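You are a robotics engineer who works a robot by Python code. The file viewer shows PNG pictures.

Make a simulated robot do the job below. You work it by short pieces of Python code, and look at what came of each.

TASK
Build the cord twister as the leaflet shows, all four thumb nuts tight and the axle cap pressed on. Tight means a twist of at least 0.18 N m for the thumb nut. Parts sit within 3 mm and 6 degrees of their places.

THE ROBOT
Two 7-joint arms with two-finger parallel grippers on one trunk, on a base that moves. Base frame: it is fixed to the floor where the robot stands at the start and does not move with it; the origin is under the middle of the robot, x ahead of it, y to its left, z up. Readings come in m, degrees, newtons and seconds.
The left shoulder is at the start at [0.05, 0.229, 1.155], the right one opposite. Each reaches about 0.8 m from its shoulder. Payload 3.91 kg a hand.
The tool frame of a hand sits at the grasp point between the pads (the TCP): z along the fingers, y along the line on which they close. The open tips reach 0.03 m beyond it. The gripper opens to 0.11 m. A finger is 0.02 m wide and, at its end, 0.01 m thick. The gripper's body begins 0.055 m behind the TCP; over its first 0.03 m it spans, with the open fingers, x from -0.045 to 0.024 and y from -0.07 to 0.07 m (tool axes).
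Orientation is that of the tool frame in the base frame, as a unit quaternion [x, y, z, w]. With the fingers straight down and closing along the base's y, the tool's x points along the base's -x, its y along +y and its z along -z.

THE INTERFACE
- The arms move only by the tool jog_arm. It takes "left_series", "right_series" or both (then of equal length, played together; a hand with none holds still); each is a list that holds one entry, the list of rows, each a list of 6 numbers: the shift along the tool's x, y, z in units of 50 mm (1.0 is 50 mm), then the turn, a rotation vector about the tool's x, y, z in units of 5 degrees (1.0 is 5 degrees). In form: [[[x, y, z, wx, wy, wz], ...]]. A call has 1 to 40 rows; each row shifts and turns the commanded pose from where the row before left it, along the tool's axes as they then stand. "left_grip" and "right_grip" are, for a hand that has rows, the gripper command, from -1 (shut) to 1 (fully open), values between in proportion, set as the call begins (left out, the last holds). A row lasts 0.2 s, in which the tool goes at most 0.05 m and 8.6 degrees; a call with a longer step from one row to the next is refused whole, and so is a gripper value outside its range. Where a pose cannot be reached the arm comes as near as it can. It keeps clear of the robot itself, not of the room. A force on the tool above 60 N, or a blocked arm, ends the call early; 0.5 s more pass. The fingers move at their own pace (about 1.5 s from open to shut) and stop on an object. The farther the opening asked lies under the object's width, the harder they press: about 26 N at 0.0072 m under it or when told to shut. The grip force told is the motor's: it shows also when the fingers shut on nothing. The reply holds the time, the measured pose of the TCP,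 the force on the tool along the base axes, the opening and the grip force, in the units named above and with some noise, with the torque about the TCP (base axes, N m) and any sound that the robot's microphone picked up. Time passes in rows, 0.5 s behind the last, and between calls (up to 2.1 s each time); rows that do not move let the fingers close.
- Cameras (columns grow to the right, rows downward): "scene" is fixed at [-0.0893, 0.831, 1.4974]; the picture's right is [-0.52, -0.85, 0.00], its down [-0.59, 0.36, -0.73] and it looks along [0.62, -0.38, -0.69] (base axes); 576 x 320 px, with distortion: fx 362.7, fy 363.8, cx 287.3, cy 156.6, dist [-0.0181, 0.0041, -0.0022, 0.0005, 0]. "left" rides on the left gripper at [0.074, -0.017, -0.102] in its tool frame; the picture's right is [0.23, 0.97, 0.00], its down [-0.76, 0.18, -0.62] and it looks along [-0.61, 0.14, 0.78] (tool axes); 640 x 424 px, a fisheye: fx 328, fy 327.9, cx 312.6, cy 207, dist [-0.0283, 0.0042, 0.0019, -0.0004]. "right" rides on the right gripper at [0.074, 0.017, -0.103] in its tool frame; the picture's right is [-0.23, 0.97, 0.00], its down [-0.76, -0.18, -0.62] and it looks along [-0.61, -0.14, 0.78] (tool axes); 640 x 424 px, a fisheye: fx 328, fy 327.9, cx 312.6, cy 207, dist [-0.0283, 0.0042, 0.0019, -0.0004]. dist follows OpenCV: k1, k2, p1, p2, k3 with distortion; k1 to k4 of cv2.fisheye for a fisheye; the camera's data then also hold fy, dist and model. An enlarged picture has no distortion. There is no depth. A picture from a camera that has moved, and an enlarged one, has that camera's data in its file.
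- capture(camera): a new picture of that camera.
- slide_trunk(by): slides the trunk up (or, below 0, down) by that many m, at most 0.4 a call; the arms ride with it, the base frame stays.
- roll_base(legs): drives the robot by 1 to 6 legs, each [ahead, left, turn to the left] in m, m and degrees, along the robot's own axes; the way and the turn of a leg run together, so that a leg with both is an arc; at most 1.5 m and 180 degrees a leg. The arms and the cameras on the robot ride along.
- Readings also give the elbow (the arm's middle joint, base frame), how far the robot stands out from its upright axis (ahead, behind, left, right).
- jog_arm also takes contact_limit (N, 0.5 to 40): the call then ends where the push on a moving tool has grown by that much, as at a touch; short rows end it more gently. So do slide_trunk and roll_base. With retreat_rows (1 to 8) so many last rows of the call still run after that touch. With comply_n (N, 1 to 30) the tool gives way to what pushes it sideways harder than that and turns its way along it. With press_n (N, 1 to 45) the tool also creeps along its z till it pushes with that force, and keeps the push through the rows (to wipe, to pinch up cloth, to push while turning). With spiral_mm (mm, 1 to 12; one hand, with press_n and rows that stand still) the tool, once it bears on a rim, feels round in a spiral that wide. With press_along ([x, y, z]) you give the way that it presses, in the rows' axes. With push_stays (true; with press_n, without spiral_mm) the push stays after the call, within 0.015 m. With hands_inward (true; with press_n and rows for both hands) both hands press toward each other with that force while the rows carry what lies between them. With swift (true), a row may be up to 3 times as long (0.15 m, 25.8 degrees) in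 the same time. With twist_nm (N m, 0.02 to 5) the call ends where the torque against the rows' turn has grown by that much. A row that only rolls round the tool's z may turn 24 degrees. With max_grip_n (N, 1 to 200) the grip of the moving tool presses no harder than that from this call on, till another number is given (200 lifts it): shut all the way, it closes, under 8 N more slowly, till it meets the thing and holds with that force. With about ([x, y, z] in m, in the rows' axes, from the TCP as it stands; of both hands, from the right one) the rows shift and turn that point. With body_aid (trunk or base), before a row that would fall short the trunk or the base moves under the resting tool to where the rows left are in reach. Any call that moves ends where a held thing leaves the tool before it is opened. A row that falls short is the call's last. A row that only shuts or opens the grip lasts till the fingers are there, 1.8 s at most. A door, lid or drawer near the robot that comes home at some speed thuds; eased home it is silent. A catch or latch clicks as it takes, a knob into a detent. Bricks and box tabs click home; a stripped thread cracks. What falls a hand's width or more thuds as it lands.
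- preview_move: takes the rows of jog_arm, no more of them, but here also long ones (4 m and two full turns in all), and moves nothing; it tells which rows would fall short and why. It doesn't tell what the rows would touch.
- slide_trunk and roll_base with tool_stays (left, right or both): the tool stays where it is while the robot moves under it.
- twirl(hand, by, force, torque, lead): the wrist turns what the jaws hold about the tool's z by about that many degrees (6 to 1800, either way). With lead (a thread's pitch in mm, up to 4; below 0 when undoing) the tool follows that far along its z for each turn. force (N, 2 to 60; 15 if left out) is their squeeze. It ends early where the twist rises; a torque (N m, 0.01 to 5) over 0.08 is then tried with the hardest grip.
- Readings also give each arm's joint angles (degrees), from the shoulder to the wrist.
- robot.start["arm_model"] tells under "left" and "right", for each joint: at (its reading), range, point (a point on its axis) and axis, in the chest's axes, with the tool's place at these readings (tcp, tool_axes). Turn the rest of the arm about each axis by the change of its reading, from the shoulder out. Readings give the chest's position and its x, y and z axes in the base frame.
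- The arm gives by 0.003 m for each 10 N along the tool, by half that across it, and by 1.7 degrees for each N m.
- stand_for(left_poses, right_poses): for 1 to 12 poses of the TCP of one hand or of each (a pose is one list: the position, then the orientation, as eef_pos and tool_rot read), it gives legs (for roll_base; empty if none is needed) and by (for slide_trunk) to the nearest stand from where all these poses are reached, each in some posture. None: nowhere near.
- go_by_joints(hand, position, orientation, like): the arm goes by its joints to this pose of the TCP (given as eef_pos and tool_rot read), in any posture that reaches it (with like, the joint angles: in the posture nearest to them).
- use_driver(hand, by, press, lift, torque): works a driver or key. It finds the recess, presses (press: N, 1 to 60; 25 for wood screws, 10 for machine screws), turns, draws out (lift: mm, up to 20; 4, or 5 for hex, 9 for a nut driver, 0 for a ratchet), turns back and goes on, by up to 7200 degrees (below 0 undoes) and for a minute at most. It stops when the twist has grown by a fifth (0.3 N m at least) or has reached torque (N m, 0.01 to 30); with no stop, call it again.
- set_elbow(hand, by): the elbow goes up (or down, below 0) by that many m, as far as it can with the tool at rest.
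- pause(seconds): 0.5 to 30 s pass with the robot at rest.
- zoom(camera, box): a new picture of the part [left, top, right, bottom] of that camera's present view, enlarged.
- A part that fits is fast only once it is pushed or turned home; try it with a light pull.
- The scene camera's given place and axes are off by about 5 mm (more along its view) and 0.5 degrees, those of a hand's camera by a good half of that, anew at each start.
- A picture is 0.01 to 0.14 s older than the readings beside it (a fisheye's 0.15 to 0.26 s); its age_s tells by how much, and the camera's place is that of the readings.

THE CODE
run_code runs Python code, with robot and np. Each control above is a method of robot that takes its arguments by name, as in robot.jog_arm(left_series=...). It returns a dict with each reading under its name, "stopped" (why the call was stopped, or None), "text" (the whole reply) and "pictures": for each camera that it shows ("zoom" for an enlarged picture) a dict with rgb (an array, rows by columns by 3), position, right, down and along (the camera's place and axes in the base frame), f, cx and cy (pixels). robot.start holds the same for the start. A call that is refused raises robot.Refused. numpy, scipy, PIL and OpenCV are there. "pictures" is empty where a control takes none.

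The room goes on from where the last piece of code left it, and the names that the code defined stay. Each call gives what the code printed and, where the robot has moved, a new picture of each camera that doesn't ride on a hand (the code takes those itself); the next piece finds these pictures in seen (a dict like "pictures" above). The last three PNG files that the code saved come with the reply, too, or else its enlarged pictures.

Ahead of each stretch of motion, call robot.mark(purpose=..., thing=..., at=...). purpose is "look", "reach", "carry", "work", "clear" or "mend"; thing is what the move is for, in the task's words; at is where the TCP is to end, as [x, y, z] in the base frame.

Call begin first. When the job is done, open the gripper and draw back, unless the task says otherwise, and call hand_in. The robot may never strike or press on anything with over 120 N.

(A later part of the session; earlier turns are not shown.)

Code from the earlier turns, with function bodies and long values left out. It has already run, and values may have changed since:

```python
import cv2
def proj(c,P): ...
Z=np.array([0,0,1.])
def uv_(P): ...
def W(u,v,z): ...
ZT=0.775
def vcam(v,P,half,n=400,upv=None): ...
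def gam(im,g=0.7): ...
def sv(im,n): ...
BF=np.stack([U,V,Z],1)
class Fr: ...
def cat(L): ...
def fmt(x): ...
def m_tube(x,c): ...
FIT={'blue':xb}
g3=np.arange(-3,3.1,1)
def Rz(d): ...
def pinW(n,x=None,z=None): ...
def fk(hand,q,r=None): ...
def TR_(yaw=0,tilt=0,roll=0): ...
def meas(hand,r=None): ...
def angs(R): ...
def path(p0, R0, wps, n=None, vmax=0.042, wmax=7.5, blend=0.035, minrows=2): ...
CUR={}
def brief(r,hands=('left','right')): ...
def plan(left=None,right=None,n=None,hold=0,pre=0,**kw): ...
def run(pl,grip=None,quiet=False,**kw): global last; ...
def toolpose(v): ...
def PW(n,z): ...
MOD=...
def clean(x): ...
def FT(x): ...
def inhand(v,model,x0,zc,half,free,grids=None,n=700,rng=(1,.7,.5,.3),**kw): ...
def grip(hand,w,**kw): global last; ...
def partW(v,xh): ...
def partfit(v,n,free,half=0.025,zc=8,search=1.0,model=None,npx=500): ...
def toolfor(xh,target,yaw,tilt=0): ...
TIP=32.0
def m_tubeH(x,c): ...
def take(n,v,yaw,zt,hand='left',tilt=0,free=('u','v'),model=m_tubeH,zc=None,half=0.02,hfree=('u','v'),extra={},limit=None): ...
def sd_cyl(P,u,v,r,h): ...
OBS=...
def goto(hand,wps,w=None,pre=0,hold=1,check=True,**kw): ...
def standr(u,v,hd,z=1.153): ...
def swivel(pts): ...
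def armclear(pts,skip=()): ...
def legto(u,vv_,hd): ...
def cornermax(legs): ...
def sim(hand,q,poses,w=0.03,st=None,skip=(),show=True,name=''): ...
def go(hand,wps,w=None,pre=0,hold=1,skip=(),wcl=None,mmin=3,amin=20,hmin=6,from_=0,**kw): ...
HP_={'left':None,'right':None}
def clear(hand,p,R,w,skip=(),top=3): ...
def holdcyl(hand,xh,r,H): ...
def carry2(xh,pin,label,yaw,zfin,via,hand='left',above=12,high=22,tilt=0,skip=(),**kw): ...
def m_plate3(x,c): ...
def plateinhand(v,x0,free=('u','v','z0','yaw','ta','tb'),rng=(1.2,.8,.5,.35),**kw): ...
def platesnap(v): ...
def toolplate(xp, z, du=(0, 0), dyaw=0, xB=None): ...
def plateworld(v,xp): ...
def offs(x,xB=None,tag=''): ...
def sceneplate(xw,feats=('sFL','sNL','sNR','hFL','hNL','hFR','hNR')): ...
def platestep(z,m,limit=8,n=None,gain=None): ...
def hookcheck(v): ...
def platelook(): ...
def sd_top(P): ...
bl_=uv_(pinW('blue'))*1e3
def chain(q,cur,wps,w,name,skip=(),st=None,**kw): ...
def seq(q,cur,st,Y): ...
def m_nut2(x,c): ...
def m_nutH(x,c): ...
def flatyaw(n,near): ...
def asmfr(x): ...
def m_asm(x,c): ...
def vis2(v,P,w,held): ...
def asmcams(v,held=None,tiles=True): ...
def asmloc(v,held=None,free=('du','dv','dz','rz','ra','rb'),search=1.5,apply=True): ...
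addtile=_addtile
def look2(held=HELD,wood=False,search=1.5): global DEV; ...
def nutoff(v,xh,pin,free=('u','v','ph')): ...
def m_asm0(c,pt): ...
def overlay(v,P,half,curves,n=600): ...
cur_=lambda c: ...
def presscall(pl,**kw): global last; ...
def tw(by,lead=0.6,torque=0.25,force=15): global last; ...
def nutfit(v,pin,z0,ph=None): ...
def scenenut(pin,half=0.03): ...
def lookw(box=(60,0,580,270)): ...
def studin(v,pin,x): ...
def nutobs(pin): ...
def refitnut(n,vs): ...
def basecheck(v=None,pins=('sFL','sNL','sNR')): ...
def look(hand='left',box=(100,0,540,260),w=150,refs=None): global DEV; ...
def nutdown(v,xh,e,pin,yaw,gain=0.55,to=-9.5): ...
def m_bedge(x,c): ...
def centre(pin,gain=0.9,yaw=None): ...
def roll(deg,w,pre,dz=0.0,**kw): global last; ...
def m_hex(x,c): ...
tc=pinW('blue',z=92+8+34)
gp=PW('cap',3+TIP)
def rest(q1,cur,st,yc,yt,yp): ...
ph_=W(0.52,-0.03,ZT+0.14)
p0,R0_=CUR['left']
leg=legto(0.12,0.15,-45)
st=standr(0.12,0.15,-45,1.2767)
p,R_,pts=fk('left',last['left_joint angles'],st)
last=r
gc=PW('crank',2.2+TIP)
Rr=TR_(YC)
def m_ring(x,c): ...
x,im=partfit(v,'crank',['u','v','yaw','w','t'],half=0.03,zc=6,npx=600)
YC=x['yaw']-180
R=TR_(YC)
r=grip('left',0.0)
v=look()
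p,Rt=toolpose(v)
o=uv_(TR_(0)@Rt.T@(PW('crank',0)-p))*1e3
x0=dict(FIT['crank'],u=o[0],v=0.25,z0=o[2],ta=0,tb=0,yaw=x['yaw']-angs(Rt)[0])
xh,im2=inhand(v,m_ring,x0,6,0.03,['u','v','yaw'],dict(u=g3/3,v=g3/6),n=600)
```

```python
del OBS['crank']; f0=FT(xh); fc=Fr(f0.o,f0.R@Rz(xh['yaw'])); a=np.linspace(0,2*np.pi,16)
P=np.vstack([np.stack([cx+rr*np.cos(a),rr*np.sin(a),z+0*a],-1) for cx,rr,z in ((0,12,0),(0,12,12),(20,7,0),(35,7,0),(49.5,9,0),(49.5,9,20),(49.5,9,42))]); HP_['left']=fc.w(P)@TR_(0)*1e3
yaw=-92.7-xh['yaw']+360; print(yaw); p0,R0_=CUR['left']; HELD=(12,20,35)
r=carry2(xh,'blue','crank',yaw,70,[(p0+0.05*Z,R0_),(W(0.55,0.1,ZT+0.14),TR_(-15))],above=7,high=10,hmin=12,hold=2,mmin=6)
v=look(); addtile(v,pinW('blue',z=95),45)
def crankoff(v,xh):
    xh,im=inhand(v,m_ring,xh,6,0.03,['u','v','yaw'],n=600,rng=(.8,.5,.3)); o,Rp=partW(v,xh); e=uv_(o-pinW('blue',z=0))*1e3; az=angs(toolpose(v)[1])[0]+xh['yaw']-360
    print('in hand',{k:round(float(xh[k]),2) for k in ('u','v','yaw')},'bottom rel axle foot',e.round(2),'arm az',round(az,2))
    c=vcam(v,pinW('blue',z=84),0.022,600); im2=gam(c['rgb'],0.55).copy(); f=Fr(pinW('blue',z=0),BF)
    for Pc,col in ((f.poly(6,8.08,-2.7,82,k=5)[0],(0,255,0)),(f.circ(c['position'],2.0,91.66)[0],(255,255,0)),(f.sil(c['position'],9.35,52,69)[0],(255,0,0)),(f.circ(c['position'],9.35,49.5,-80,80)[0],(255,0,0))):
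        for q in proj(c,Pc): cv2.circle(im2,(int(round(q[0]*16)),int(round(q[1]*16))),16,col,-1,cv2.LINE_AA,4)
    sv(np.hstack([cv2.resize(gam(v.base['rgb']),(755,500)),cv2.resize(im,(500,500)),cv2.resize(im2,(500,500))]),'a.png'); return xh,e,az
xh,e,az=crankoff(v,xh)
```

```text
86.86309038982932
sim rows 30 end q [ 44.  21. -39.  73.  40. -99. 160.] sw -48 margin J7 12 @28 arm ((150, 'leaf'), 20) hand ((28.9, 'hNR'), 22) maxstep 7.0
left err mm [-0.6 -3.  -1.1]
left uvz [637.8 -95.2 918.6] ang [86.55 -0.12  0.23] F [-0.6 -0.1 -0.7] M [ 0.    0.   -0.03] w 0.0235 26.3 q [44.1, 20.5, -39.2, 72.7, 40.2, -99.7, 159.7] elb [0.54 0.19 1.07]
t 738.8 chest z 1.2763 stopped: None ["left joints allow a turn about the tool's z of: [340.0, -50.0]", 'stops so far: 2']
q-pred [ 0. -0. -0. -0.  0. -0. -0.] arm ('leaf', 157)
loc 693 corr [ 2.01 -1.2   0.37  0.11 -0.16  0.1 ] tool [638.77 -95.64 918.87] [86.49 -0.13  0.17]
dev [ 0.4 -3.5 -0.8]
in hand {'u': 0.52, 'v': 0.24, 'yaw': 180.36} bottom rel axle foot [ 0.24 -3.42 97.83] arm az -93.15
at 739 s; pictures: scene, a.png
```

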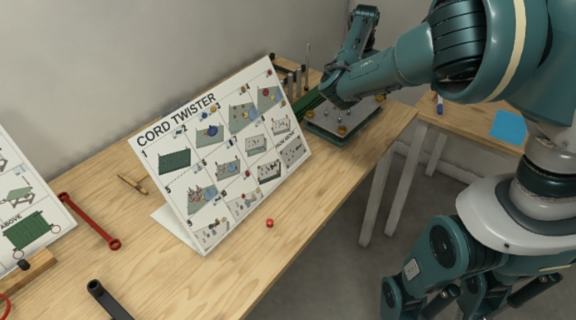

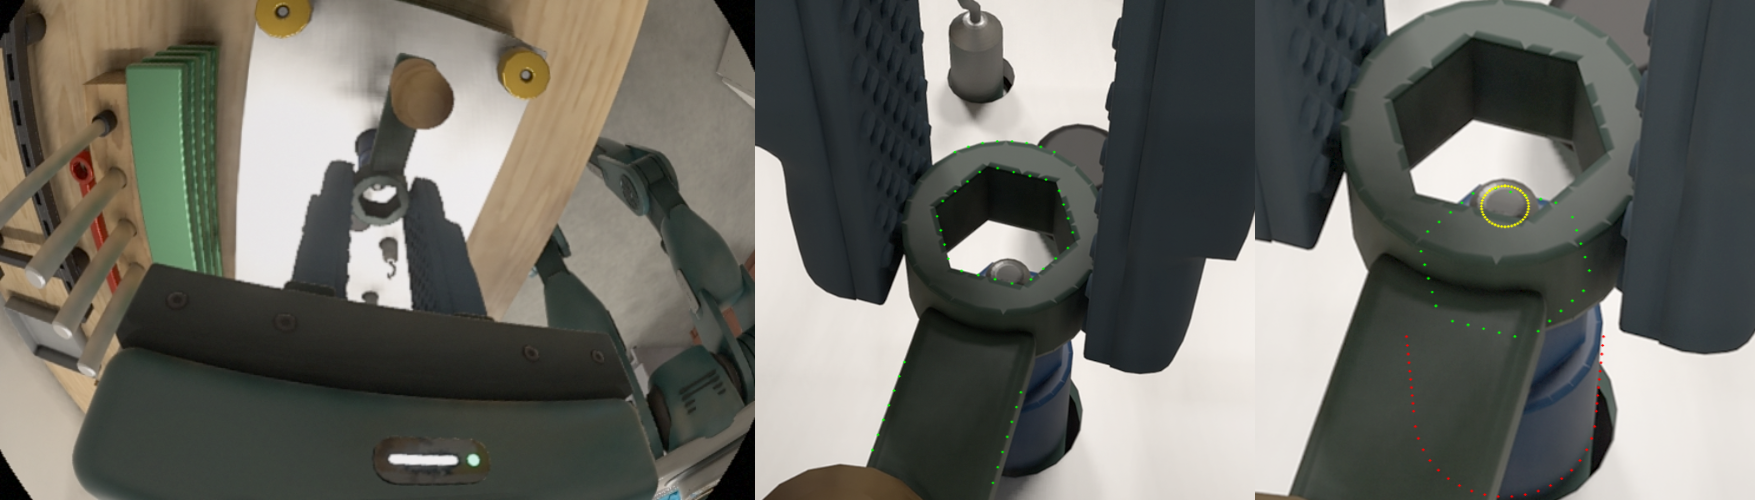

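```python
AX=np.array([-0.2,0.15,0])
def crankto(z,e,gain,limit=None,hold=2,step=3.0):
    o=partW(v,xh)[0]; tgt=o-BF@np.r_[gain*(e-AX)[:2],0]*1e-3; yw=-92.7-xh['yaw']+360; p1,Rt=toolfor(xh,tgt,yw); D=e[2]-z
    zs=[min(1.0,D/3)]; zs+=list(np.linspace(zs[0],D,int(np.ceil((D-zs[0])/step))+1)[1:]); po=[(p1-k*1e-3*Z,Rt) for k in zs]
    return run({'left':po+[po[-1]]*hold},**({'contact_limit':limit} if limit else {}))
r=crankto(85.5,e,0.8,step=4)
v=look(); addtile(v,pinW('blue',z=90),45); xh,e,az=crankoff(v,xh)
```

```text
left err mm [-0.5  1.5 -0.1]
left uvz [637.9 -91.2 906.4] ang [87.12  0.16  0.03] F [-0.6 -0.9 -0.5] M [ 0.02 -0.01  0.  ] w 0.0235 26.5 q [42.6, 20.8, -39.0, 72.8, 39.4, -97.9, 160.1] elb [0.54 0.19 1.07]
t 740.1 chest z 1.2763 stopped: None ["left joints allow a turn about the tool's z of: [340.0, -50.0]", 'stops so far: 2']
loc 613 corr [ 0.86 -0.95  0.11  0.06 -0.03  0.14] tool [638.2  -92.03 906.14] [87.25  0.18 -0.1 ]
dev [-0.1  0.7 -0.4]
in hand {'u': 0.52, 'v': 0.23, 'yaw': 180.34} bottom rel axle foot [-0.18 -0.01 85.09] arm az -92.41
at 740 s; pictures: scene, a.png
```

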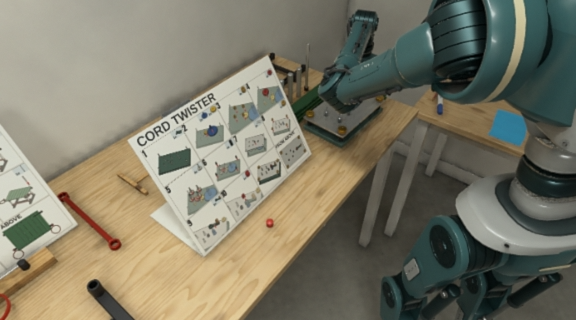

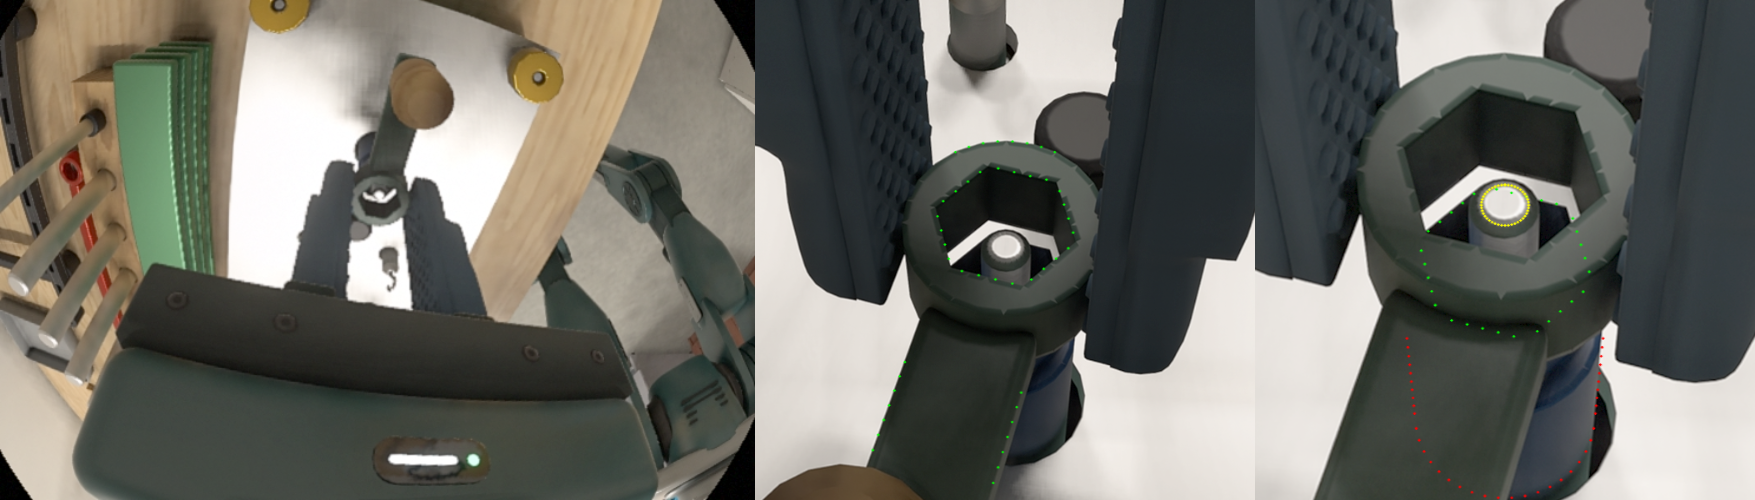

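```python
import inspect
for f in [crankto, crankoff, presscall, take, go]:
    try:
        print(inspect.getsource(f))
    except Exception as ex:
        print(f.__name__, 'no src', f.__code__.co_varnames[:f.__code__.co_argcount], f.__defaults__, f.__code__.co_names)
print(e, xh)
v=look()
xh,e,az=crankoff(v,xh)
print(e,az)
```

```text
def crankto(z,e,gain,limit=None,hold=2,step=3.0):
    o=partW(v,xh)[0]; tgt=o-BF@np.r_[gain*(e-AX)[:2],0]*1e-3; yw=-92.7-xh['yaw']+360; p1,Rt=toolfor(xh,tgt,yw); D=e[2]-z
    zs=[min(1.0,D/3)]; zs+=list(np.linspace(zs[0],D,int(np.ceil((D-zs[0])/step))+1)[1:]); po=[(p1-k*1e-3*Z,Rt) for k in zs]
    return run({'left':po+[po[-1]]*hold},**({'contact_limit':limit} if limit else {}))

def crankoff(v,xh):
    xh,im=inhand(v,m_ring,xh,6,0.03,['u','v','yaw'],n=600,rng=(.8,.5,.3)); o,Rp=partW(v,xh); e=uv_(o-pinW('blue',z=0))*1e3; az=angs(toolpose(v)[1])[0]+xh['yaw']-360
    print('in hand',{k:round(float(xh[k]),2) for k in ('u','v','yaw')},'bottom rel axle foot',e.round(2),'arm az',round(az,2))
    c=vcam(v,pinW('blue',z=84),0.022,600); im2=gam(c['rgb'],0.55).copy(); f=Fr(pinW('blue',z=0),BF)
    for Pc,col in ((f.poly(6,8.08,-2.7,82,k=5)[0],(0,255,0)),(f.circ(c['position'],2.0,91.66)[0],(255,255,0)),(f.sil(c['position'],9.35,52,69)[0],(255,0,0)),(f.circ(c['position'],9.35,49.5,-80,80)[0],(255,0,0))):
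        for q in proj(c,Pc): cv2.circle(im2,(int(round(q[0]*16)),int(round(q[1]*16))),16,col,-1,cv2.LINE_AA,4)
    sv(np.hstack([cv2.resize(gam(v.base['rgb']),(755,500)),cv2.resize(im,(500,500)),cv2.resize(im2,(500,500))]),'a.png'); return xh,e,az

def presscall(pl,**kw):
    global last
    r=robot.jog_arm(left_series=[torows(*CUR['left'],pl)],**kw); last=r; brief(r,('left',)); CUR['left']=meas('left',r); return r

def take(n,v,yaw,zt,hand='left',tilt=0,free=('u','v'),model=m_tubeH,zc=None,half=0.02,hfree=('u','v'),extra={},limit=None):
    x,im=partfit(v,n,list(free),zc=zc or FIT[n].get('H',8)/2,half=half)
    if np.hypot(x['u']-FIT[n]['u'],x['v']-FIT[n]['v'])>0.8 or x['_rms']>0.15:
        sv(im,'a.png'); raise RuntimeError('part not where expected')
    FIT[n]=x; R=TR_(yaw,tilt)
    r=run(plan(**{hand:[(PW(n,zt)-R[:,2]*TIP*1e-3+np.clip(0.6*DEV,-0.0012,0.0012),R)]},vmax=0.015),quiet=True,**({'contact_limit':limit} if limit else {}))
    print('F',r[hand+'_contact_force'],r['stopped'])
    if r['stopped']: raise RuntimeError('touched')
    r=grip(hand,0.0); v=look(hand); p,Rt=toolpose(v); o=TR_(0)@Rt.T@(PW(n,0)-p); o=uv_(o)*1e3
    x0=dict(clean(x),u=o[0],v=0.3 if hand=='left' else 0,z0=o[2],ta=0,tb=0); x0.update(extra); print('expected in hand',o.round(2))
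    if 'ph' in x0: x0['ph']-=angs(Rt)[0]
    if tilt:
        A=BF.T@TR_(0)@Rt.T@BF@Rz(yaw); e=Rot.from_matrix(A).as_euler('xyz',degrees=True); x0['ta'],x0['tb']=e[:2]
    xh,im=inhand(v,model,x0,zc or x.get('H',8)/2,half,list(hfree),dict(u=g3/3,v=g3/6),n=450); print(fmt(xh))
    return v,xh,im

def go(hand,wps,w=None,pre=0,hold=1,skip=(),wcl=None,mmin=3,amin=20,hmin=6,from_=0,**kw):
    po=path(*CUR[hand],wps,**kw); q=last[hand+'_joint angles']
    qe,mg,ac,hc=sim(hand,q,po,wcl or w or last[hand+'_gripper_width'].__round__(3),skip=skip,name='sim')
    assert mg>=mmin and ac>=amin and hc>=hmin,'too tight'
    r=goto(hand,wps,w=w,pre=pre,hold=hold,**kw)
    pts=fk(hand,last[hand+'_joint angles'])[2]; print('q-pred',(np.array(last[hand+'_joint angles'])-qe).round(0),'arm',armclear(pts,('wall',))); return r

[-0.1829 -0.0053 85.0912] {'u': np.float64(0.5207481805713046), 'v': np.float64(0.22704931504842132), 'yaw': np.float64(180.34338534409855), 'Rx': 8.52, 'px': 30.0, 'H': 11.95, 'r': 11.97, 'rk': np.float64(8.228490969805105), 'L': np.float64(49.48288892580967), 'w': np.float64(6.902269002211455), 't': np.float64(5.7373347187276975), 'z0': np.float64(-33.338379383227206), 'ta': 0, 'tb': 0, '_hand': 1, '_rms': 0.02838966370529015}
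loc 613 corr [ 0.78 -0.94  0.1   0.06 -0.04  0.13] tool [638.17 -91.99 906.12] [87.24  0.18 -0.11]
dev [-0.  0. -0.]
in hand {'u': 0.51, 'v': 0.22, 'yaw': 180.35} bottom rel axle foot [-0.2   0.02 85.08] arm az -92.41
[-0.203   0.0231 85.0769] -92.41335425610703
at 740 s; pictures: a.png
```

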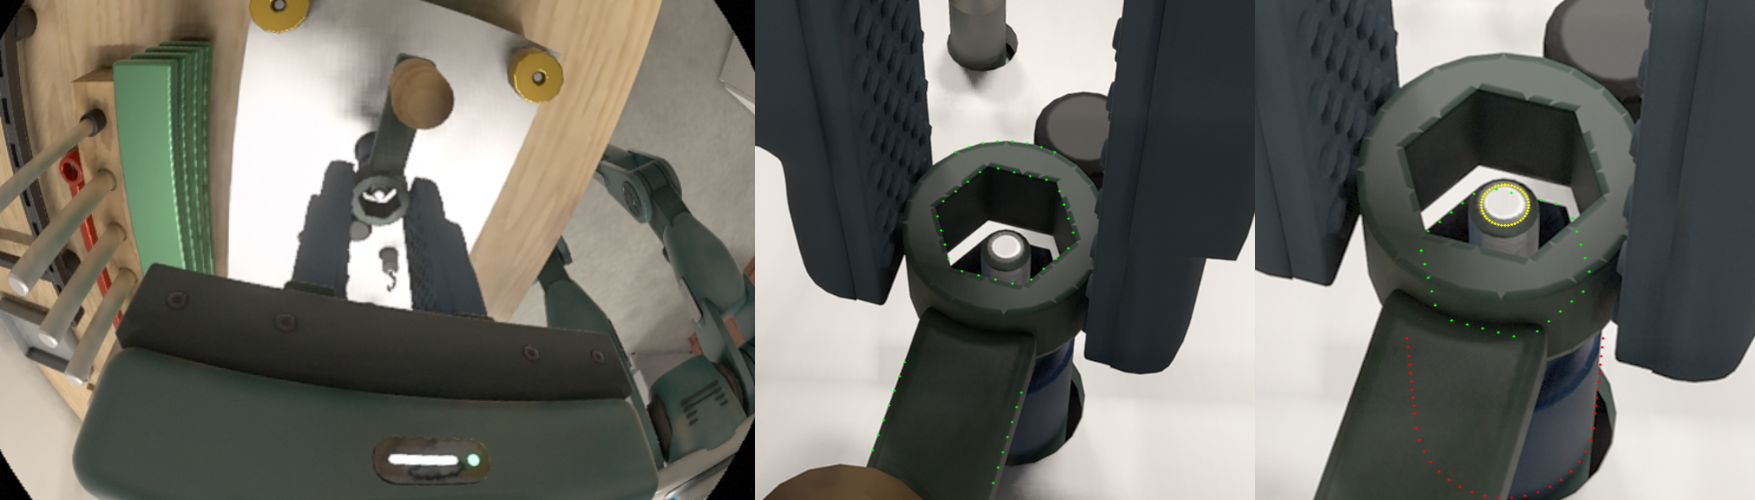

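```python
pt=np.array(last['left_eef_pos']) if 'left_eef_pos' in last else CUR['left'][0]
robot.mark(purpose='carry',thing='crank onto the blue gear hex',at=[float(a) for a in (CUR['left'][0]-0.015*Z)])
r=crankto(68.5,e,0.0,limit=6,hold=0,step=2.5)
print(r['stopped'],r['left_contact_force'],r.get('sound'))
print(r['text'][-600:])
robot.pause(seconds=0.5) if False else None
v=look(); xh,e,az=crankoff(v,xh)
```

```text
left err mm [-1.3  0.6  2. ]
left uvz [636.9 -91.5 891.5] ang [87.12 -0.28  0.2 ] F [-0.9  1.1  3.8] M [0.09 0.02 0.  ] w 0.0235 25.9 q [42.2, 19.9, -39.4, 70.1, 38.8, -96.1, 159.2] elb [0.53 0.19 1.07]
t 741.9 chest z 1.2763 stopped: None ["left joints allow a turn about the tool's z of: [340.0, -50.0]", 'stops so far: 2']
None [-1.2, 0.7, 3.8] None
.297, 0.955, -0.001, 0.003]
right_contact_force: [0.2, 0.4, -0.3]
right_moment: [-0.03, -0.02, 0.01]
right_gripper_width: 0.0296
right_gripper_force: 0.0
right_joint angles: [107.8, 34.8, -84.1, 105.7, -71.5, 101.2, -95.2]
right_elbow: [0.1793, -0.2939, 1.3572]
left joints allow a turn about the tool's z of: [340.0, -50.0]
trunk travel left (down, up): [-0.496, 0.007]
robot x, y, heading: [0.0556, 0.1823, -23.2]
stands out: [0.622, 0.295, 0.396, 0.449]
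chest position: [0.0566, 0.1841, 1.2763]
chest axes: [[0.9179, -0.3967, 0.0002], [0.3967, 0.9179, 0.0], [-0.0002, 0.0001, 1.0]]
stops so far: 2
loc 531 corr [ 1.89 -0.79 -0.13 -0.04  0.06 -0.02] tool [638.43 -92.57 893.08] [87.25 -0.27  0.17]
dev [ 0.2 -0.5  3.5]
in hand {'u': 0.51, 'v': 0.23, 'yaw': 180.35} bottom rel axle foot [-0.1  -0.29 72.04] arm az -92.4
at 742 s; pictures: scene, a.png
```

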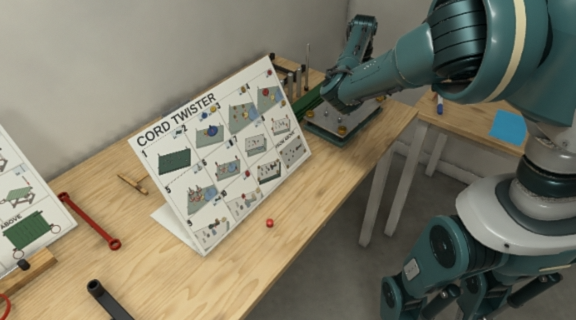

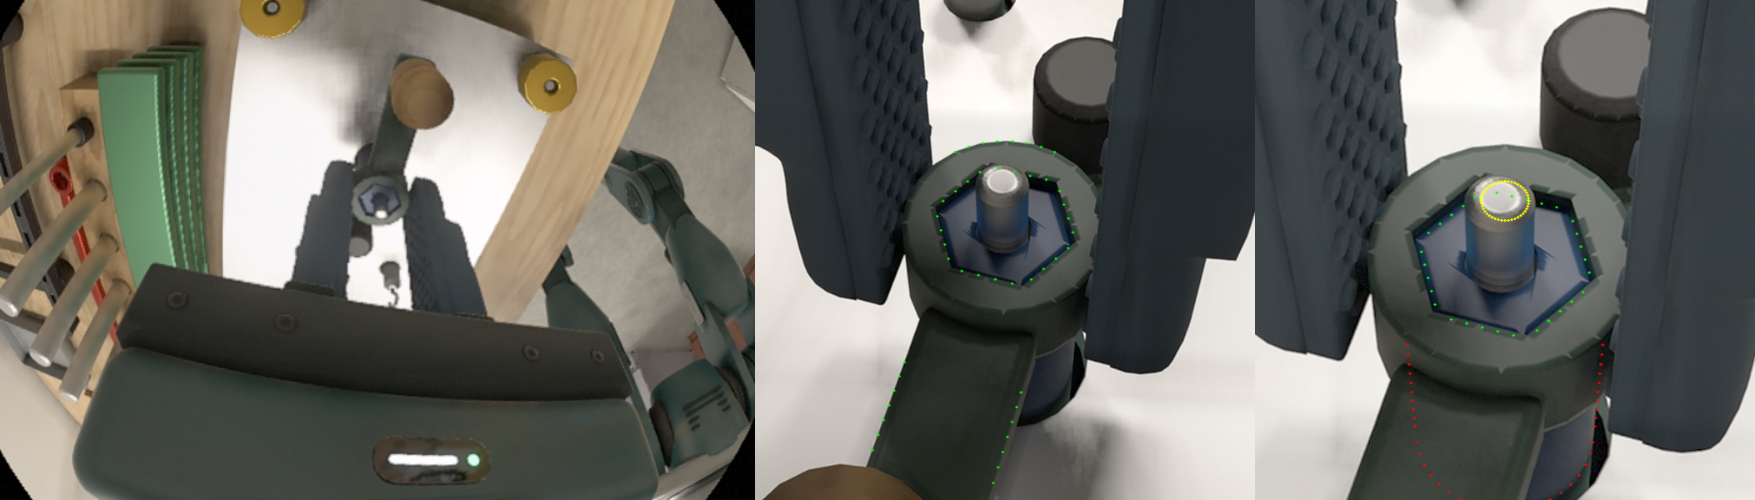

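```python
v=look(); xh,e,az=crankoff(v,xh)
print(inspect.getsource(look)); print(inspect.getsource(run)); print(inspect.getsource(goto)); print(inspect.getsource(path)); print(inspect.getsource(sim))
print(OBS.keys()); print(OBS['cap']); print({k:v_ for k,v_ in FIT['cap'].items()})
```

```text
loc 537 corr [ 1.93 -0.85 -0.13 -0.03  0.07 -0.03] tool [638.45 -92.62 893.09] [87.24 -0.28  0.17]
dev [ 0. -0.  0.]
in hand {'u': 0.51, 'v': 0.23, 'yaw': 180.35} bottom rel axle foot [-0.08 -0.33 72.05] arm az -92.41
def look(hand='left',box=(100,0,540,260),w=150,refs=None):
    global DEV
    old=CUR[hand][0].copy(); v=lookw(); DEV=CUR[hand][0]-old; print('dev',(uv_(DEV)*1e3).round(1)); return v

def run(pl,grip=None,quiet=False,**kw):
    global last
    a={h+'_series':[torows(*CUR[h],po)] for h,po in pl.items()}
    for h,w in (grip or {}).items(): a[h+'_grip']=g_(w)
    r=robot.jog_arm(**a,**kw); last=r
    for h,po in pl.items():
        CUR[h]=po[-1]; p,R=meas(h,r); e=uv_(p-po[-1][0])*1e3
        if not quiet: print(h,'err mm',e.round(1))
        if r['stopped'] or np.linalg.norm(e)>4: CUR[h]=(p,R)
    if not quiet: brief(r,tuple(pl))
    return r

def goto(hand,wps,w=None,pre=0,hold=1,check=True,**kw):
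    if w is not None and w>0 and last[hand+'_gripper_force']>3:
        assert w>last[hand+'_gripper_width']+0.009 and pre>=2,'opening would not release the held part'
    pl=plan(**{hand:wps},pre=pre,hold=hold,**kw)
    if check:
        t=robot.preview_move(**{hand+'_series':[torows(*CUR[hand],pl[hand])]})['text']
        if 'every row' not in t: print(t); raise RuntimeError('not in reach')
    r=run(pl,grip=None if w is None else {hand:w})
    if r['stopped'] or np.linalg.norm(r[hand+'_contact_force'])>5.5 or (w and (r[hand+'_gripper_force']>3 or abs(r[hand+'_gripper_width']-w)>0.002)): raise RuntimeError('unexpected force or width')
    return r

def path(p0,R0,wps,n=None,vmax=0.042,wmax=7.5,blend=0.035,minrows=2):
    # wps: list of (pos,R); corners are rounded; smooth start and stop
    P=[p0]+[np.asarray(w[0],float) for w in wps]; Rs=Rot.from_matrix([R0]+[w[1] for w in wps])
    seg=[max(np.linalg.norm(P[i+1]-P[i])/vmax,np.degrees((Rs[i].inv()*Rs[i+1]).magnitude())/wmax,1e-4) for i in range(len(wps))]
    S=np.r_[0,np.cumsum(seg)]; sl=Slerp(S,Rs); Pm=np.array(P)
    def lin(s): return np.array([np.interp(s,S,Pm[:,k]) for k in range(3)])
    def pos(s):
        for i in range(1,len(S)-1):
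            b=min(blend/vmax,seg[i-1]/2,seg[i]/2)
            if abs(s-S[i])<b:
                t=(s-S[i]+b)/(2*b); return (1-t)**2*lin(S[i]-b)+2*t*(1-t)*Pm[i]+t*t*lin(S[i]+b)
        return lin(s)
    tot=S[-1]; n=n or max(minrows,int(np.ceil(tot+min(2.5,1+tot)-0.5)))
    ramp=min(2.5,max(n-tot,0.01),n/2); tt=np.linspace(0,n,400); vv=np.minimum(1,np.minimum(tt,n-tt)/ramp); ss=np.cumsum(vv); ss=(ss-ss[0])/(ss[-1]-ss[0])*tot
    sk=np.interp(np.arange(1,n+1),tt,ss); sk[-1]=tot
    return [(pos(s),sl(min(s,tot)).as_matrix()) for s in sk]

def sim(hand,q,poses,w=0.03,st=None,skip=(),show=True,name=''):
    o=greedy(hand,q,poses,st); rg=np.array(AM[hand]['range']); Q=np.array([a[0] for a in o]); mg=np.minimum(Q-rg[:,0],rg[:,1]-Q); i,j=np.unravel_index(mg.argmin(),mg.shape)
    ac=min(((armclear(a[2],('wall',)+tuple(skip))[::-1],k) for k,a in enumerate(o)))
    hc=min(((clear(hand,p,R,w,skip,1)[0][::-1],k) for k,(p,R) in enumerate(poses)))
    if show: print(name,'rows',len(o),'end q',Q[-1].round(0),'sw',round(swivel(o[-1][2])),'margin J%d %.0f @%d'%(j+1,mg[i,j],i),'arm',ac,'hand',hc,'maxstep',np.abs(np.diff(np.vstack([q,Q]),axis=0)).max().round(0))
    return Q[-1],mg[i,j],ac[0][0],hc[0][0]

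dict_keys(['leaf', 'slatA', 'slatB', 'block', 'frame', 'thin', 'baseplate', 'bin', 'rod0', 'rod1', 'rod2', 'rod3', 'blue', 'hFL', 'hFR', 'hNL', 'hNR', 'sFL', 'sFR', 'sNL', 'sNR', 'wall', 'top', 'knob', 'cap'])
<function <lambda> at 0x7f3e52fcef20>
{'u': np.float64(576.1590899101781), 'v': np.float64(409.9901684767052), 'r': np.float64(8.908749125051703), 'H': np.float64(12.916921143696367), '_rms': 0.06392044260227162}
at 742 s; pictures: a.png
```

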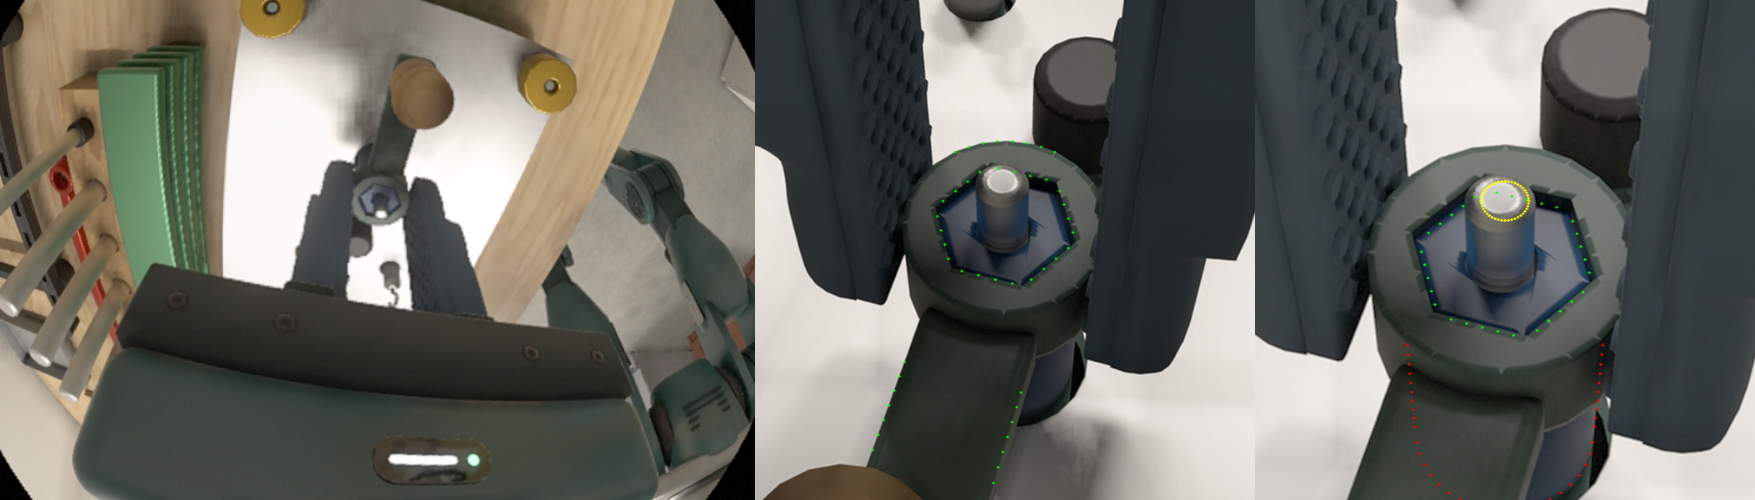

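```python
rz=robot.zoom(camera='left',box=[290,165,370,245])
im=rz['pictures']['zoom']['rgb']; print(im.shape)
sv(cv2.resize(gam(im,0.45),(900,900),interpolation=cv2.INTER_CUBIC),'a.png')
```

```text
(640, 640, 3)
at 742 s; pictures: a.png
```

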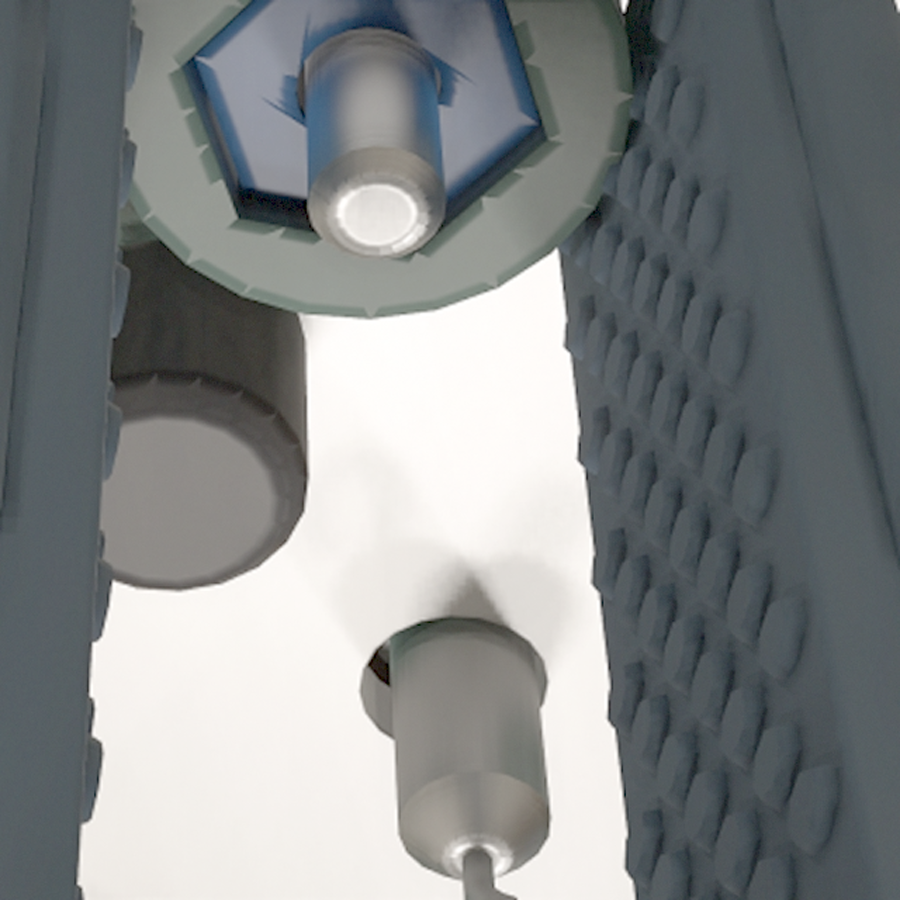

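```python
robot.mark(purpose='work',thing='press the crank home on the hex',at=[float(a) for a in (CUR['left'][0]-0.001*Z)])
p1,R1=CUR['left']
r=presscall([(p1,R1)]*5,press_n=12)
print(r['text'][:400])
v=look(); xh,e,az=crankoff(v,xh)
```

```text
left uvz [636.7 -91.7 891.4] ang [86.8  -0.23 -0.12] F [-1.3  3.2 11.3] M [ 0.11  0.02 -0.02] w 0.0235 26.1 q [42.3, 19.8, -39.5, 69.9, 38.5, -95.9, 158.9] elb [0.53 0.19 1.07]
t 743.1 chest z 1.2756 stopped: None ["left joints allow a turn about the tool's z of: [340.0, -50.0]", 'stops so far: 2']
clock: 743.1
left_eef_pos: [0.6247, 0.1535, 0.8914]
left_tool_rot: [0.813, -0.582, -0.001, -0.002]
left_contact_force: [-2.4, 2.5, 11.3]
left_mean force: [-2.16, 2.01, 10.0]
left_moment: [0.09, 0.06, -0.02]
left_gripper_width: 0.0235
left_gripper_force: 26.1
left_joint angles: [42.3, 19.8, -39.5, 69.9, 38.5, -95.9, 158.9]
left_elbow: [0.422, 0.3731, 1.0666]
right_eef_pos: [0.3813, -0.0842, 1.2341]
loc 549 corr [ 1.29 -0.75 -0.96  0.09 -0.1   0.07] tool [638.68 -92.55 891.38] [86.96 -0.22 -0.1 ]
dev [ 2.  -0.9 -0. ]
in hand {'u': 0.56, 'v': 0.24, 'yaw': 180.45} bottom rel axle foot [ 0.29 -0.26 70.34] arm az -92.59
at 743 s; pictures: scene, a.png
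```

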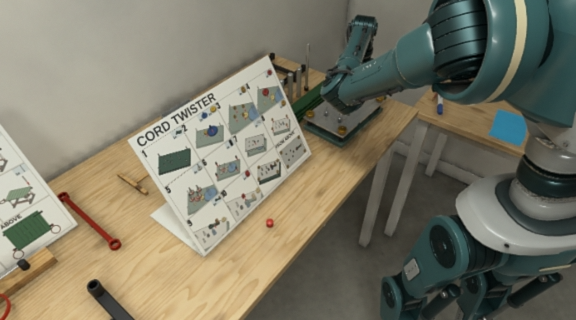

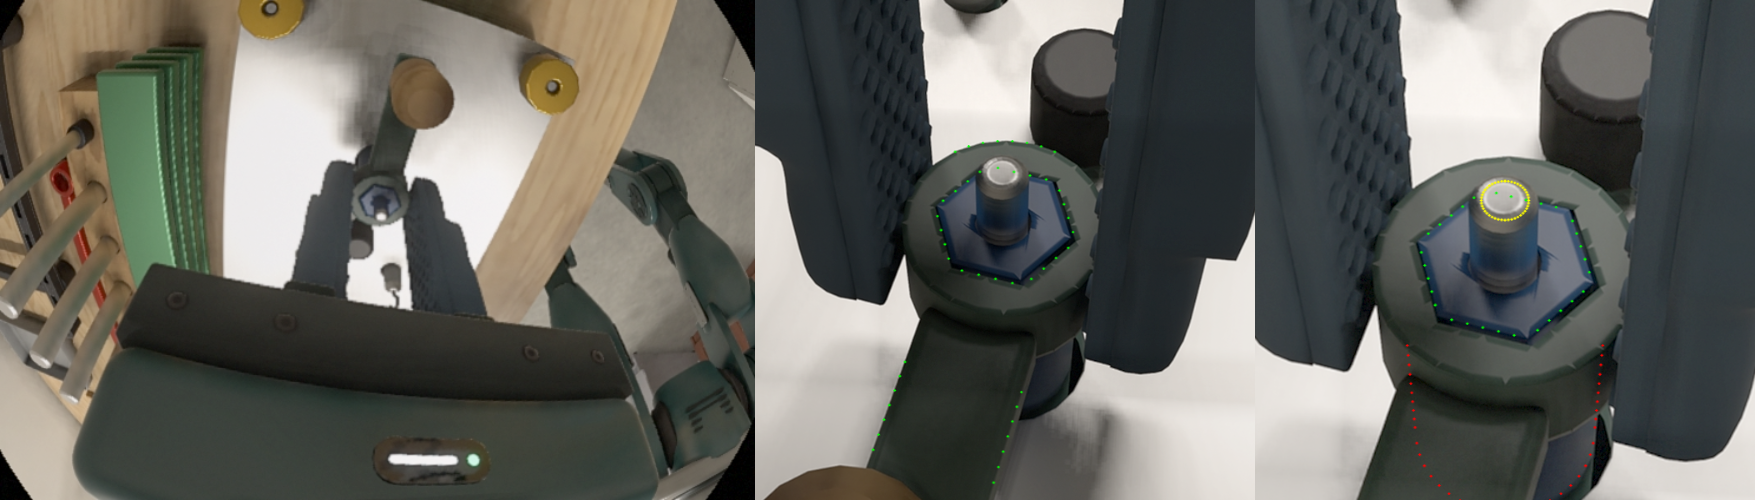

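```python
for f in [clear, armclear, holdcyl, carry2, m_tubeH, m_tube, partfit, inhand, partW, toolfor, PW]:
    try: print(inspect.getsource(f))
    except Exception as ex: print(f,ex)
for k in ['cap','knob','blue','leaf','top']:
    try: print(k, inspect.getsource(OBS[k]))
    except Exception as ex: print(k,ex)
print(MOD.keys(), MOD.get('ca'))
print(gp, tc, uv_(gp), uv_(tc))
```

```text
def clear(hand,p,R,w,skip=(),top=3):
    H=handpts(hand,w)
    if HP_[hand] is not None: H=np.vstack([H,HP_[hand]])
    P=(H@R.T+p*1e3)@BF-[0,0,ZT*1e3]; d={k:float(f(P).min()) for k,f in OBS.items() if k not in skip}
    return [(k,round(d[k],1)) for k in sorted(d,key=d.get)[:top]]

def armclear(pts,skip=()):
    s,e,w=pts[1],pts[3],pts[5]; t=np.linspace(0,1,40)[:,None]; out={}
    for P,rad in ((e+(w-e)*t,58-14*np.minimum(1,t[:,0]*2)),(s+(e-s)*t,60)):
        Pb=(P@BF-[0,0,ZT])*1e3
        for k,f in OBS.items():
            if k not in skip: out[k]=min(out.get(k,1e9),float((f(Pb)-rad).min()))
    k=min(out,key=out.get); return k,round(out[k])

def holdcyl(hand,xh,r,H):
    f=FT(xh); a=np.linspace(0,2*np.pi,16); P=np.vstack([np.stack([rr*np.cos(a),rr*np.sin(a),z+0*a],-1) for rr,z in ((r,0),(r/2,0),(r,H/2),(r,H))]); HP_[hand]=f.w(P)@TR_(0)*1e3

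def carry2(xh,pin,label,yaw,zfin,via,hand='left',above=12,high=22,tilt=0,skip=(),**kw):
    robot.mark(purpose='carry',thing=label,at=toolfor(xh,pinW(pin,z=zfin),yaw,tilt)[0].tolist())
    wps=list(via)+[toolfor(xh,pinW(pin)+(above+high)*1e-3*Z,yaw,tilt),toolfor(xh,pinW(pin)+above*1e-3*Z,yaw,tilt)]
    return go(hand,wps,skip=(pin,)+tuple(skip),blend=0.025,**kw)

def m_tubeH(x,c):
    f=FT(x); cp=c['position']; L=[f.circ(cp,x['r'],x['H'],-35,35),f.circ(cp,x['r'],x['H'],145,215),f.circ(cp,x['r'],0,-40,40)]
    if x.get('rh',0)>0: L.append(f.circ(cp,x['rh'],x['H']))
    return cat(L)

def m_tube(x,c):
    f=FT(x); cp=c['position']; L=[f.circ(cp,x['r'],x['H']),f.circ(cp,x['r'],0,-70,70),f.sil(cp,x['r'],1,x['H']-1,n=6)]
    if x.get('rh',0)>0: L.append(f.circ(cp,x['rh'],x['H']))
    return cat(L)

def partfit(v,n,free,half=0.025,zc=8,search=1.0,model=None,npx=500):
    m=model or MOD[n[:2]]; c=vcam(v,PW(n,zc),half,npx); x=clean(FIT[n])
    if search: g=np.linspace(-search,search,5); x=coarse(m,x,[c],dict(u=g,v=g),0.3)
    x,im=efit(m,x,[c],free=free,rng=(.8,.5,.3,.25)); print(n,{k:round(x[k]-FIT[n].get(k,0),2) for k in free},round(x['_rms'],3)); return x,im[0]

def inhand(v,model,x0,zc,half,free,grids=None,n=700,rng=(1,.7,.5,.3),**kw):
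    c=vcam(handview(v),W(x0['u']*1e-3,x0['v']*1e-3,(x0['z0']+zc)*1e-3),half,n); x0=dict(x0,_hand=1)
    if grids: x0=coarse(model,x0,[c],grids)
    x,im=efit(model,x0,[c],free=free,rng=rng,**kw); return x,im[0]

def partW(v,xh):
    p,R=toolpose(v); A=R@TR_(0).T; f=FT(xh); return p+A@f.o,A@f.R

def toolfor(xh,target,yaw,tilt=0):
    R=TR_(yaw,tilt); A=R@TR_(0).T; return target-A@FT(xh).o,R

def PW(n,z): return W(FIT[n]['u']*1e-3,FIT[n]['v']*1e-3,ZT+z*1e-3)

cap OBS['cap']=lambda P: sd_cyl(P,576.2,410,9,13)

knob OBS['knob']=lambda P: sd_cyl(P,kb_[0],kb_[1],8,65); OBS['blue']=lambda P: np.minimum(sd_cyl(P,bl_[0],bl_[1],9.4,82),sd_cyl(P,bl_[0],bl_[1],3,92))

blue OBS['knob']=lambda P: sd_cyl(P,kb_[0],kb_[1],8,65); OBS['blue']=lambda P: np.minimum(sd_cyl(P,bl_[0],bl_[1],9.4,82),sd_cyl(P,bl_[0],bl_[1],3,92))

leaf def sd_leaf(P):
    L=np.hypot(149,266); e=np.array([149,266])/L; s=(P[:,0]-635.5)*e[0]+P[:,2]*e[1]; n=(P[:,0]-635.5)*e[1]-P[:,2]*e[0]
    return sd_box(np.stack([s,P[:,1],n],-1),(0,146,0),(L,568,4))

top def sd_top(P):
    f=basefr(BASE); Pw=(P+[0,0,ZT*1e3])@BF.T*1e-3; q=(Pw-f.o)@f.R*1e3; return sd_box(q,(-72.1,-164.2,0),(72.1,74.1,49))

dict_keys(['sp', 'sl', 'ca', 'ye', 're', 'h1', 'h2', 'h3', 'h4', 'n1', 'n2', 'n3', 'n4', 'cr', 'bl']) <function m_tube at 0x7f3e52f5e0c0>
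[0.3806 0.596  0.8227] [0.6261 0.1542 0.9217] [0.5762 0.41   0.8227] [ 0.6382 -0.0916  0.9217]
at 743 s; pictures: none, as the robot has not moved
```

```python
oc,Rc_=partW(v,xh); CRK=dict(o=oc.copy(),az=az); ocu=uv_(oc)*1e3; print(ocu)
hx_=ocu[:2]+49.5*np.array([np.cos(np.radians(az)),np.sin(np.radians(az))])
def sd_crank(P):
    d=np.minimum(sd_cyl(P,bl_[0],bl_[1],12,82.4),sd_cyl(P,hx_[0],hx_[1],8.5,113))
    for t in (0.3,0.5,0.7): d=np.minimum(d,sd_cyl(P,bl_[0]+t*(hx_[0]-bl_[0]),bl_[1]+t*(hx_[1]-bl_[1]),8,77))
    return d
OBS['crank']=sd_crank; HP_['left']=None
p0,R0=CUR['left']; q=last['left_joint angles']
for yw in (0,10,20,30):
    Rg=TR_(yw)
    wps=[(p0+0.045*Z,R0),(W(0.55,0.15,ZT+0.135),TR_(35)),(gp+0.06*Z-BF[:,1]*0.03,Rg),(gp+0.022*Z,Rg)]
    po=path(p0,R0,wps,blend=0.035)
    q1,*_=sim('left',q,po,0.034,skip=('blue',),name='out %d'%yw)
    po2=path(gp+0.022*Z,Rg,[(gp,Rg)]); q2,*_=sim('left',q1,po2,0.034,skip=('cap',),name='  down')
    for y2 in (30,45,60):
        wps=[(gp+0.05*Z,Rg),(W(0.56,0.12,ZT+0.14),TR_((yw+y2)/2)),(tc+0.03*Z,TR_(y2)),(tc+0.012*Z,TR_(y2)),(tc-0.017*Z,TR_(y2))]
        sim('left',q2,path(gp,Rg,wps),0.03,skip=('cap','blue'),name='  back %d'%y2)
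```

```text
[638.5266 -91.8593 858.0464]
out 0 rows 17 end q [-24. 105. -55. 111.  55. -12.  90.] sw 77 margin J6 11 @3 arm ((128, 'leaf'), 16) hand ((4.5, 'crank'), 0) maxstep 16.0
  down rows 2 end q [-25. 100. -53. 108.  55. -14.  87.] sw 75 margin J4 35 @0 arm ((118, 'leaf'), 1) hand ((48.9, 'leaf'), 1) maxstep 2.0
  back 30 rows 17 end q [ 44.  22. -42.  71.  42. -96. 104.] sw -45 margin J6 10 @12 arm ((122, 'leaf'), 0) hand ((4.0, 'crank'), 16) maxstep 18.0
  back 45 rows 17 end q [ 44.  21. -41.  71.  41. -97. 118.] sw -46 margin J6 10 @12 arm ((122, 'leaf'), 0) hand ((4.0, 'crank'), 16) maxstep 17.0
  back 60 rows 17 end q [ 43.  21. -40.  71.  40. -97. 133.] sw -47 margin J6 10 @12 arm ((122, 'leaf'), 0) hand ((4.0, 'crank'), 16) maxstep 17.0
out 10 rows 17 end q [-23. 105. -56. 111.  55. -12.  99.] sw 77 margin J6 11 @3 arm ((128, 'leaf'), 16) hand ((4.5, 'crank'), 0) maxstep 16.0
  down rows 2 end q [-25. 100. -53. 108.  56. -14.  97.] sw 74 margin J4 35 @0 arm ((118, 'leaf'), 1) hand ((44.3, 'leaf'), 1) maxstep 2.0
  back 30 rows 17 end q [ 45.  22. -43.  71.  43. -96. 104.] sw -44 margin J6 11 @12 arm ((122, 'leaf'), 0) hand ((4.0, 'crank'), 16) maxstep 18.0
  back 45 rows 17 end q [ 44.  22. -42.  71.  42. -96. 119.] sw -45 margin J6 10 @12 arm ((122, 'leaf'), 0) hand ((4.0, 'crank'), 16) maxstep 17.0
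  back 60 rows 17 end q [ 44.  21. -41.  71.  41. -97. 133.] sw -46 margin J6 10 @12 arm ((122, 'leaf'), 0) hand ((4.0, 'crank'), 16) maxstep 17.0
out 20 rows 17 end q [-23. 105. -56. 111.  56. -12. 109.] sw 77 margin J6 11 @3 arm ((128, 'leaf'), 16) hand ((4.5, 'crank'), 0) maxstep 16.0
  down rows 2 end q [-24. 100. -54. 108.  56. -14. 106.] sw 74 margin J4 35 @0 arm ((118, 'leaf'), 1) hand ((40.2, 'leaf'), 1) maxstep 2.0
  back 30 rows 17 end q [ 45.  22. -44.  71.  43. -96. 105.] sw -43 margin J6 11 @12 arm ((122, 'leaf'), 0) hand ((4.0, 'crank'), 16) maxstep 18.0
  back 45 rows 17 end q [ 45.  22. -43.  71.  43. -96. 119.] sw -44 margin J6 11 @12 arm ((122, 'leaf'), 0) hand ((4.0, 'crank'), 16) maxstep 17.0
  back 60 rows 17 end q [ 44.  22. -42.  71.  42. -96. 134.] sw -45 margin J6 11 @12 arm ((122, 'leaf'), 0) hand ((4.0, 'crank'), 16) maxstep 17.0
out 30 rows 17 end q [-22. 105. -57. 111.  56. -12. 118.] sw 77 margin J6 11 @3 arm ((128, 'leaf'), 16) hand ((4.5, 'crank'), 0) maxstep 16.0
  down rows 2 end q [-23. 100. -55. 108.  56. -14. 116.] sw 74 margin J4 35 @0 arm ((118, 'leaf'), 1) hand ((36.6, 'leaf'), 1) maxstep 2.0
  back 30 rows 17 end q [ 45.  23. -45.  71.  44. -95. 105.] sw -42 margin J6 11 @12 arm ((122, 'leaf'), 0) hand ((4.0, 'crank'), 16) maxstep 18.0
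  back 45 rows 17 end q [ 45.  22. -44.  71.  44. -96. 120.] sw -43 margin J6 11 @12 arm ((122, 'leaf'), 0) hand ((4.0, 'crank'), 16) maxstep 17.0
  back 60 rows 17 end q [ 45.  22. -43.  71.  43. -96. 134.] sw -44 margin J6 11 @12 arm ((122, 'leaf'), 0) hand ((4.0, 'crank'), 16) maxstep 17.0
at 743 s; pictures: none, as the robot has not moved
```

```python
Rg=TR_(20); p0,R0=CUR['left']
robot.mark(purpose='reach',thing='red axle cap (after letting go of the crank)',at=gp.tolist())
wps=[(p0+0.045*Z,R0),(W(0.55,0.15,ZT+0.135),TR_(40)),(gp+0.06*Z-BF[:,1]*0.03,Rg),(gp+0.022*Z,Rg)]
r=go('left',wps,w=0.034,pre=2,hold=2,skip=('blue',),hmin=3,blend=0.035)
v=look()
c=vcam(v,PW('cap',8),0.02,600)
sv(np.hstack([cv2.resize(gam(v.base['rgb']),(905,600)),gam(c['rgb'],0.6)]),'a.png')
```

```text
sim rows 17 end q [-24. 105. -55. 111.  55. -12. 110.] sw 77 margin J6 11 @3 arm ((128, 'leaf'), 16) hand ((4.5, 'crank'), 0) maxstep 17.0
left err mm [-3.3 -0.3 -3.9]
left uvz [572.9 409.7 840.8] ang [19.84 -0.11 -0.04] F [-0.1  0.   0.5] M [0.01 0.01 0.  ] w 0.0345 0.1 q [-23.5, 104.0, -55.9, 110.9, 51.2, -12.5, 112.7] elb [0.56 0.46 1.32]
t 748.5 chest z 1.2761 stopped: None ["left joints allow a turn about the tool's z of: [360.0, -70.0]", 'stops so far: 2']
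q-pred [ 1. -1. -1. -0. -3. -1.  3.] arm ('leaf', 131)
loc 477 corr [-0.04  0.94 -0.94 -0.03  0.03  0.01] tool [573.58 409.87 839.23] [19.86 -0.05  0.02]
dev [ 0.7  0.1 -1.6]
at 749 s; pictures: scene, a.png
```

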